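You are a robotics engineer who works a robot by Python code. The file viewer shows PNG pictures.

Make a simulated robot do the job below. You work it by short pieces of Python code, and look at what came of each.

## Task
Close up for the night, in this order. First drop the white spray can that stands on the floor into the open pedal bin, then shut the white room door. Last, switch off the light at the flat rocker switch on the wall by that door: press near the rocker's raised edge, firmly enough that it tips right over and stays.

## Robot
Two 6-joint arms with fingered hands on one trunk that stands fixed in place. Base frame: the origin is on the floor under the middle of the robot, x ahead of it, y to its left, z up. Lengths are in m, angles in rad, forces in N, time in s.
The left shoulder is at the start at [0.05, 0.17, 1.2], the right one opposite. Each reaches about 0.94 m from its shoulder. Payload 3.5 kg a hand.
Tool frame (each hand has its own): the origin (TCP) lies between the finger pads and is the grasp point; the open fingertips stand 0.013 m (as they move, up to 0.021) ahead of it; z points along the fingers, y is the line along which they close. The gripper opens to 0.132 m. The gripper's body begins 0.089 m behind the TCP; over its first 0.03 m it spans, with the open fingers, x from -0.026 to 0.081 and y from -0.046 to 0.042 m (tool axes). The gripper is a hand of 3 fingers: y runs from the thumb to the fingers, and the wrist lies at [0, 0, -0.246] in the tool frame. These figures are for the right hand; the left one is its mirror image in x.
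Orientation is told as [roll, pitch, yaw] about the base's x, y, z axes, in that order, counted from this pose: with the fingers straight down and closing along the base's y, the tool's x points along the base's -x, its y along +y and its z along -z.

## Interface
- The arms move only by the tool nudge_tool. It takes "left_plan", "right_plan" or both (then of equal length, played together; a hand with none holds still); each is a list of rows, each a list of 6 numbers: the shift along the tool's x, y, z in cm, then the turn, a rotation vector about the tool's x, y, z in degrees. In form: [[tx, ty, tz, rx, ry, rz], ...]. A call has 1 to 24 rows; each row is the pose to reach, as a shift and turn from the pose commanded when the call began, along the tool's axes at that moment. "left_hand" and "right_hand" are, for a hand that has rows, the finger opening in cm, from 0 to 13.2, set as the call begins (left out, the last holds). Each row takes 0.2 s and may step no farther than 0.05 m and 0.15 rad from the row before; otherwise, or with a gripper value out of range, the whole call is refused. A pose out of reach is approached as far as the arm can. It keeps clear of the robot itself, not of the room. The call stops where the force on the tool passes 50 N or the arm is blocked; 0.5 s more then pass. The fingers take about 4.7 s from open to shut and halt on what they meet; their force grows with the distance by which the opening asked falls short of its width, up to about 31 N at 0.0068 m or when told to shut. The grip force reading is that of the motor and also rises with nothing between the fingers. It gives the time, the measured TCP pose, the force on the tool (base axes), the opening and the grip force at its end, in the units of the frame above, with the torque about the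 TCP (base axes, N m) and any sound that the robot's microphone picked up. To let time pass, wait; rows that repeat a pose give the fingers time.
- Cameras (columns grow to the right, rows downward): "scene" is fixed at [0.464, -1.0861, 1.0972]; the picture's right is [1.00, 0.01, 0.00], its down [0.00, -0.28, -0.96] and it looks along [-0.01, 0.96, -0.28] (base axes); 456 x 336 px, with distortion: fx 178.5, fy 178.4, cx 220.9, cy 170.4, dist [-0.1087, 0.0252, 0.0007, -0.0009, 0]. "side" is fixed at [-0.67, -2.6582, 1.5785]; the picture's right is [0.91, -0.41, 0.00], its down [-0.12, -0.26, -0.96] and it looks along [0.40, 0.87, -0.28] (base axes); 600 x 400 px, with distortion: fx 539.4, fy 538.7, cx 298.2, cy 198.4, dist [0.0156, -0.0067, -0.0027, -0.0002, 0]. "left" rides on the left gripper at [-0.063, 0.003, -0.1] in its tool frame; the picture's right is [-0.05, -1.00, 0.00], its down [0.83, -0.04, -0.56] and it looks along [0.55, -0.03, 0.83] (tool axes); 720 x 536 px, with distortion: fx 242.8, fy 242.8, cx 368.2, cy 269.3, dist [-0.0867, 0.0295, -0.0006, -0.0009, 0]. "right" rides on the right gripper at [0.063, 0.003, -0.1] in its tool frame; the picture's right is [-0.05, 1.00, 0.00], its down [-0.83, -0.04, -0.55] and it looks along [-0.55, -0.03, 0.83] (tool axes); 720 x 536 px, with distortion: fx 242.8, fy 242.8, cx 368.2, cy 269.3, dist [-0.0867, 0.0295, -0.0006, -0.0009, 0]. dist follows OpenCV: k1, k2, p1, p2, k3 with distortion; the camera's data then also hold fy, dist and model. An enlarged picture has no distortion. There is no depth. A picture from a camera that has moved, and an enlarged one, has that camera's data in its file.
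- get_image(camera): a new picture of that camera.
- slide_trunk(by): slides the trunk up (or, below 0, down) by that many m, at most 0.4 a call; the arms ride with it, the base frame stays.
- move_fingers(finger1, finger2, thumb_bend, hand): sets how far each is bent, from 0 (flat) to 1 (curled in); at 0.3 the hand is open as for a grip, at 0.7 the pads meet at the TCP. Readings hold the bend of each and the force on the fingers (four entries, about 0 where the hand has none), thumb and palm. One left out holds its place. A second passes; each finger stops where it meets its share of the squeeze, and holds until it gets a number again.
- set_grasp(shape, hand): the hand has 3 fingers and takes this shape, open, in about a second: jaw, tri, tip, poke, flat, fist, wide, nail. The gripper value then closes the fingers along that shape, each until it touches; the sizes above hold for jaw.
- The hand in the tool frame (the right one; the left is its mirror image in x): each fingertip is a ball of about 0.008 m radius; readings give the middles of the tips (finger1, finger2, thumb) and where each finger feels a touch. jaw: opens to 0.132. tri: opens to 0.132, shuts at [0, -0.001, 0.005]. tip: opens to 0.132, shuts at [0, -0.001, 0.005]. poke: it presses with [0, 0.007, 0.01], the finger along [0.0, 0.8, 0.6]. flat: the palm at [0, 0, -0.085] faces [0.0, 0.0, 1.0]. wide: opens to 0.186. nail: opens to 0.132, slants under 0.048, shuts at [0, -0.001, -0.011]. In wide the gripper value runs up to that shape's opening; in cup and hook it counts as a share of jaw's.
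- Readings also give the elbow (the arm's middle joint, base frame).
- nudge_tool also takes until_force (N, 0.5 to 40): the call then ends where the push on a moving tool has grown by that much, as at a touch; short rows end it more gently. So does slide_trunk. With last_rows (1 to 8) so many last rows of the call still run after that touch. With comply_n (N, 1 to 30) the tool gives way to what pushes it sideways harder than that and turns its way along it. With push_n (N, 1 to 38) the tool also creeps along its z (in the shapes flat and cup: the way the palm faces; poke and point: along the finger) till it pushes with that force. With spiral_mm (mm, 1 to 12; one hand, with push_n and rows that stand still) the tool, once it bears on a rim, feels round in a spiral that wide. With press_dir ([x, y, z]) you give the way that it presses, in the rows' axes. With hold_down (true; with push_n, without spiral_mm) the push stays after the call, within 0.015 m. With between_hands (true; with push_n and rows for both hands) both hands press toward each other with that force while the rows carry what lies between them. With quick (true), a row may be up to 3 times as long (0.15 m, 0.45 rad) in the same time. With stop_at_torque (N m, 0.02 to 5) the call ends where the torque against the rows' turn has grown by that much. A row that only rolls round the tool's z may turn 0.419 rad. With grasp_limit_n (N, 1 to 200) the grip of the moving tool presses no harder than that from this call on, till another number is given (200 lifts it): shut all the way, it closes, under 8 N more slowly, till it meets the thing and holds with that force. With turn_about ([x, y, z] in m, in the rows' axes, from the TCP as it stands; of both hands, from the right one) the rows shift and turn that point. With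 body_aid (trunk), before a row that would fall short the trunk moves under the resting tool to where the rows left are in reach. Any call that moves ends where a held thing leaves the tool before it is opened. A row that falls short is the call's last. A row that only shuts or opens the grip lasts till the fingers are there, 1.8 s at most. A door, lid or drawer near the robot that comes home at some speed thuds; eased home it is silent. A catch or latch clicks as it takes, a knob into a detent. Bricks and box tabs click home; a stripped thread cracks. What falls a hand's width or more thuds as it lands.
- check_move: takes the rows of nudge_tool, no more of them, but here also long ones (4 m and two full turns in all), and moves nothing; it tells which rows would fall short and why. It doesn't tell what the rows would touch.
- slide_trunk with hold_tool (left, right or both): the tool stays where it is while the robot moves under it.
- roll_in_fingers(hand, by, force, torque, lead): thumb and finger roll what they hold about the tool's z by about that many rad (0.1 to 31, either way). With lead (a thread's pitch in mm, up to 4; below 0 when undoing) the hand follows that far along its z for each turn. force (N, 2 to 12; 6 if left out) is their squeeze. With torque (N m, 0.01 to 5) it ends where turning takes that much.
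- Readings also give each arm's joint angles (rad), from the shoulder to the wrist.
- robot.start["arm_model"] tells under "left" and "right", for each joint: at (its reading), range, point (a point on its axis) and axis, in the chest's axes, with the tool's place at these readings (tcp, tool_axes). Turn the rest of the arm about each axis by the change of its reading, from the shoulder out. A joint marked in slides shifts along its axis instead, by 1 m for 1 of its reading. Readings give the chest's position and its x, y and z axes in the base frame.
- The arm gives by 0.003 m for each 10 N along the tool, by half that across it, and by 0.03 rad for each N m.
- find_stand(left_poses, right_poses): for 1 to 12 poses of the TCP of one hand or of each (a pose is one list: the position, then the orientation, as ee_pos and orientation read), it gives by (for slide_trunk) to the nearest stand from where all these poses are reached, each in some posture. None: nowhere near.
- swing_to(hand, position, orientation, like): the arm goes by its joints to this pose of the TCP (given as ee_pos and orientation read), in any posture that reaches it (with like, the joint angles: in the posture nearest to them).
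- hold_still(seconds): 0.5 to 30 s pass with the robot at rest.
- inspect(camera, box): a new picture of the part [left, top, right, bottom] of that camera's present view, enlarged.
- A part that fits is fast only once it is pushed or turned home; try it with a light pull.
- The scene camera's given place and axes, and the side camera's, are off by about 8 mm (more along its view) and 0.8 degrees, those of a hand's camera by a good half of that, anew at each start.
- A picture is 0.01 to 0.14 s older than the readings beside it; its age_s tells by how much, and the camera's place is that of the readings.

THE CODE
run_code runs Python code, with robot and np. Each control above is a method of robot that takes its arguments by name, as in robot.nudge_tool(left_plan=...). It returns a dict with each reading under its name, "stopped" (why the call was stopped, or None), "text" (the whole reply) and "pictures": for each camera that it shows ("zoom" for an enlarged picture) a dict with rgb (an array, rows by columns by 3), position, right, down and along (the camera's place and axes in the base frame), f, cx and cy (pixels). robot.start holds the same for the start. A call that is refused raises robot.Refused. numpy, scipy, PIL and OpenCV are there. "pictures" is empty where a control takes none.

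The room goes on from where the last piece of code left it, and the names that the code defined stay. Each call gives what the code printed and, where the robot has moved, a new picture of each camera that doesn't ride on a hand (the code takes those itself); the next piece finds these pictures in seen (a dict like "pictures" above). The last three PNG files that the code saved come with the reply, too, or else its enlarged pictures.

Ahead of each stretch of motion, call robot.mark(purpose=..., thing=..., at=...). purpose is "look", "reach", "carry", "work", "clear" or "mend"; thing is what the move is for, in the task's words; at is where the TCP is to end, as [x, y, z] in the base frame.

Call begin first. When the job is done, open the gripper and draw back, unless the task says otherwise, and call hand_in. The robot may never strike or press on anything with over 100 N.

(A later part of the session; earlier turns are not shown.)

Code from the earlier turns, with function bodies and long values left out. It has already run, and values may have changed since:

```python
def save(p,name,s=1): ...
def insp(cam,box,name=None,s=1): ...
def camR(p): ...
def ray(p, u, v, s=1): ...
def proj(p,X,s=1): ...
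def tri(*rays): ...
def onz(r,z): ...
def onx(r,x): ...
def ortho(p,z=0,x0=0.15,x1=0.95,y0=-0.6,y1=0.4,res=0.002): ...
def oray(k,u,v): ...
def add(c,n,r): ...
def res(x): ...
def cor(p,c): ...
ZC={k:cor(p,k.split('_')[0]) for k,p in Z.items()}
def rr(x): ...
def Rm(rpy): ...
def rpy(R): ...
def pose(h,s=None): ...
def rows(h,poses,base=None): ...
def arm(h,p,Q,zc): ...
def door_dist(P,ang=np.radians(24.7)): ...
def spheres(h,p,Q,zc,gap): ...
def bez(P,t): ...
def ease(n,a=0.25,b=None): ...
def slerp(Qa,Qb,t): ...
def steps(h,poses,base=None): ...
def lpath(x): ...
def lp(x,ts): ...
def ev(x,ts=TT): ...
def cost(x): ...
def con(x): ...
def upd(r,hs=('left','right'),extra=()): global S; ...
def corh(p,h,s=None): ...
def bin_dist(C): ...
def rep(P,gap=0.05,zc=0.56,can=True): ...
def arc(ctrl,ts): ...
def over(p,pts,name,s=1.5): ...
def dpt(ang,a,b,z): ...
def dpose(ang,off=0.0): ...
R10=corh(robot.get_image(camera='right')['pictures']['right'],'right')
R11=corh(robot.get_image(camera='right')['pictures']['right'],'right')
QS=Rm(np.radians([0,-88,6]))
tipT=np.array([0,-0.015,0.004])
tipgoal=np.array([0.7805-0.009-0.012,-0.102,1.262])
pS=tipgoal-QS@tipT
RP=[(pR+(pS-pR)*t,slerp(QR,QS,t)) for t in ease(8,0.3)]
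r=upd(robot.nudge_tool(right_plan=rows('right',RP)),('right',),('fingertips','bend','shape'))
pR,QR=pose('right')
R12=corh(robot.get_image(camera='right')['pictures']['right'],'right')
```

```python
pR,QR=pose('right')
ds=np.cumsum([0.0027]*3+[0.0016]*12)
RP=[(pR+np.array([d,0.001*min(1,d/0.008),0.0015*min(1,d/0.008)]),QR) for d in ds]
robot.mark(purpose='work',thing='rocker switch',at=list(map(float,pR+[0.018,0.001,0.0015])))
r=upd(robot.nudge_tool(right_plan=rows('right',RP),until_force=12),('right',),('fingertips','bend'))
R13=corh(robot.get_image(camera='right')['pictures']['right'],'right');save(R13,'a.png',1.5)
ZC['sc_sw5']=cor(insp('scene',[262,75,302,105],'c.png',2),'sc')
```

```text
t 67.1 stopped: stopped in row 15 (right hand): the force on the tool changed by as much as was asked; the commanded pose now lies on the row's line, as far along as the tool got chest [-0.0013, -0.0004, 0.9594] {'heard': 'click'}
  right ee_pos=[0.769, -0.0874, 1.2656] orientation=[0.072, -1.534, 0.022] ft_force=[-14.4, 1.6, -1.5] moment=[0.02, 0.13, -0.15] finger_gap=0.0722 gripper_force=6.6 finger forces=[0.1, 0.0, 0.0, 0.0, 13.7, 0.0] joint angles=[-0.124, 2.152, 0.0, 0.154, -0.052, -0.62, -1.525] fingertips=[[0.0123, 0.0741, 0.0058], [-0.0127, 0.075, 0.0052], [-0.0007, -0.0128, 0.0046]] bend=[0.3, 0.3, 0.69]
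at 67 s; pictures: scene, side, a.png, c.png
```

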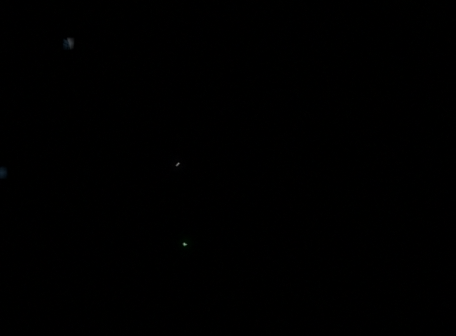

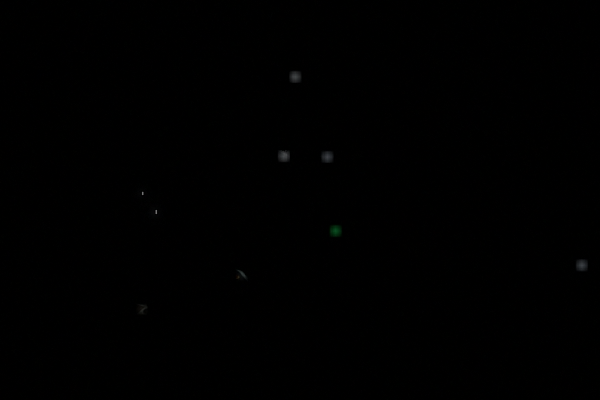

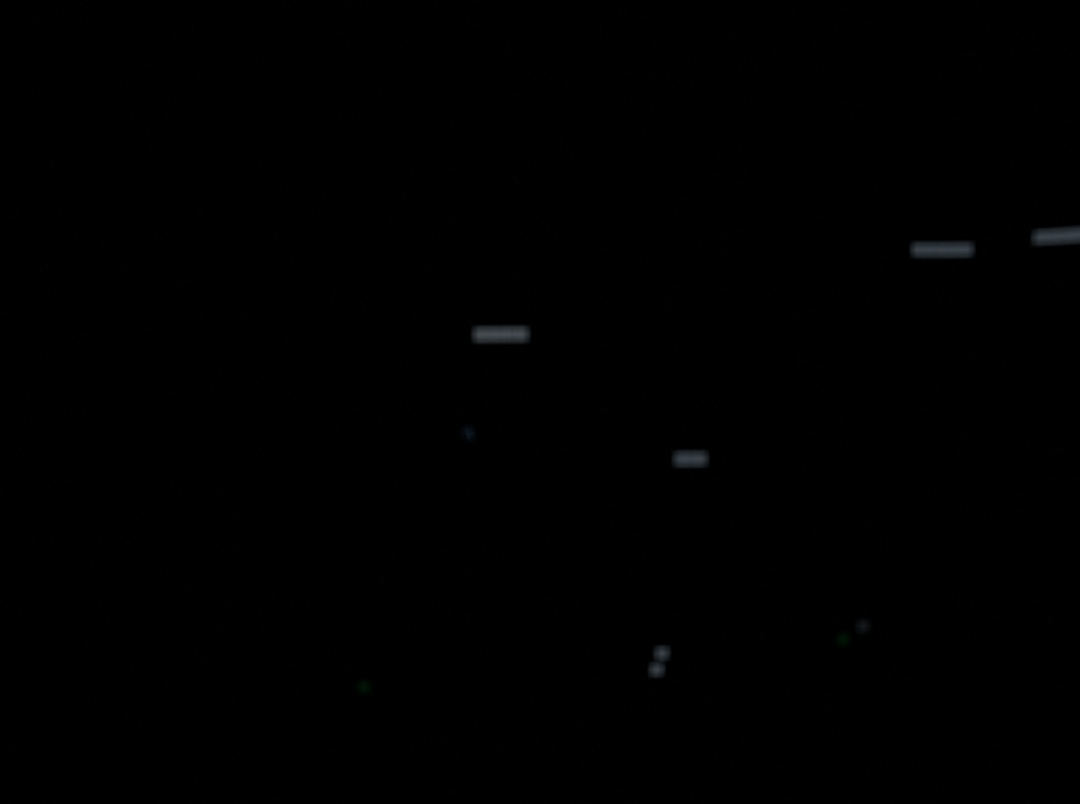

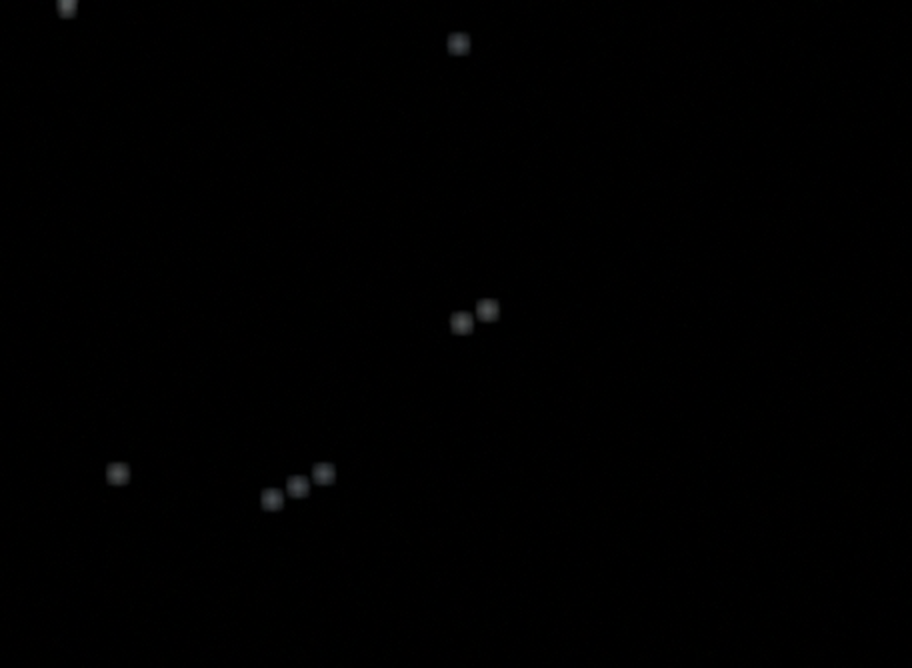

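```python
pR,QR=pose('right')
pE=pR+[-0.12,-0.005,0]
print(arm('right',pE,QR,0.959))
RP=[(pR+(pE-pR)*t,QR) for t in ease(8,0.3)]
robot.mark(purpose='clear',thing='rocker switch',at=list(map(float,pE)))
r=upd(robot.nudge_tool(right_plan=rows('right',RP)),('right',),('fingertips','bend'))
r=upd(robot.set_grasp(shape='jaw',hand='right'),('left','right'),('bend','shape'))
for c in('scene','side','left','right'):
    p=robot.get_image(camera=c)['pictures'][c];print(c,np.asarray(p['rgb']).mean())
save(p,'a.png')
```

```text
{'az': np.float64(8.762887177742904), 'el': np.float64(41.41421211121064), 'd': np.float64(0.47713893371068283), 'bend': np.float64(43.62502769987547), 'w': array([ 0.4043, -0.1155,  1.2746]), 'sh': array([ 0.0506, -0.17  ,  0.959 ])}
t 69.2 stopped: None chest [-0.0002, -0.0004, 0.9591] {}
  right ee_pos=[0.6552, -0.0916, 1.2638] orientation=[0.066, -1.536, 0.034] ft_force=[-0.6, -1.0, 0.2] moment=[0.0, -0.04, -0.01] finger_gap=0.0793 gripper_force=0.0 finger forces=[0.1, 0.1, 0.1, 0.0, 0.0, 0.0] joint angles=[-0.145, 2.279, 0.0, 0.061, -0.07, -0.744, -1.515] fingertips=[[0.0123, 0.0741, 0.0058], [-0.0127, 0.075, 0.0052], [-0.0005, -0.0202, 0.0006]] bend=[0.3, 0.3, 0.6]
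t 70.1 stopped: None chest [-0.0001, -0.0004, 0.9591] {}
  left ee_pos=[0.6647, 0.277, 1.2055] orientation=[0.129, -1.499, -0.18] ft_force=[0.2, -0.6, 0.2] moment=[-0.03, 0.03, -0.01] finger_gap=0.1318 gripper_force=0.1 finger forces=[0.0, 0.0, 0.0, 0.1, 0.0, 0.0] joint angles=[0.314, 2.166, 0.0, 0.049, 0.552, -0.747, 1.112] bend=[0.3, 0.3, 0.3] shape=jaw
  right ee_pos=[0.6554, -0.0914, 1.2635] orientation=[0.063, -1.536, 0.037] ft_force=[-0.2, 0.5, 0.5] moment=[0.0, 0.0, -0.01] finger_gap=0.1309 gripper_force=0.1 finger forces=[0.0, 0.0, 0.0, 0.0, 0.1, 0.0] joint angles=[-0.147, 2.279, 0.0, 0.061, -0.07, -0.744, -1.515] bend=[0.3, 0.3, 0.32] shape=jaw
scene 0.35520876844890004
side 0.39224583333333335
left 0.5563925165837479
right 0.502839103095633
at 70 s; pictures: scene, side, a.png
```

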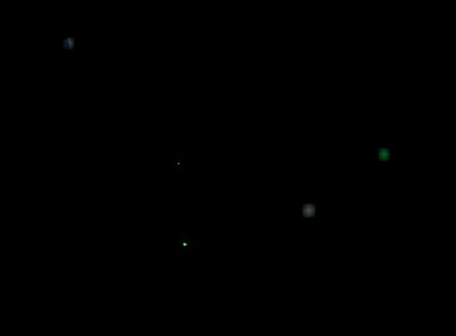

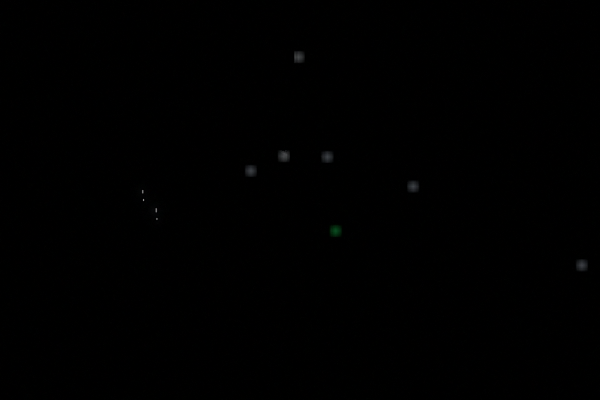

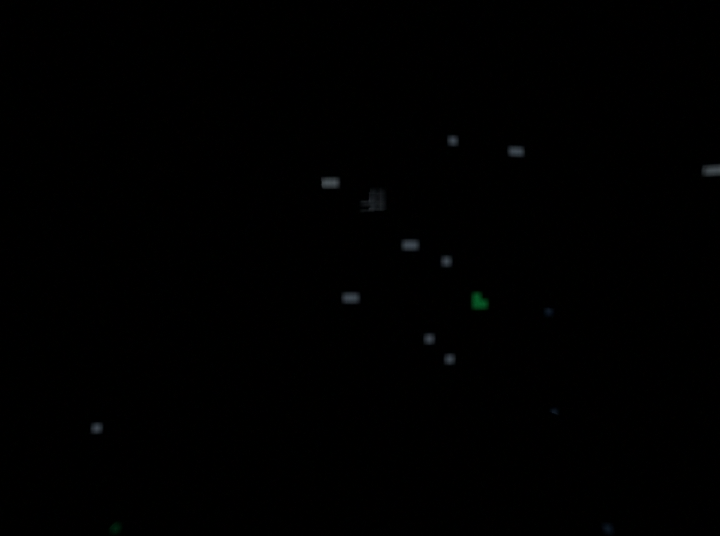

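Request:
hand_in()

```text
Handed in.
```

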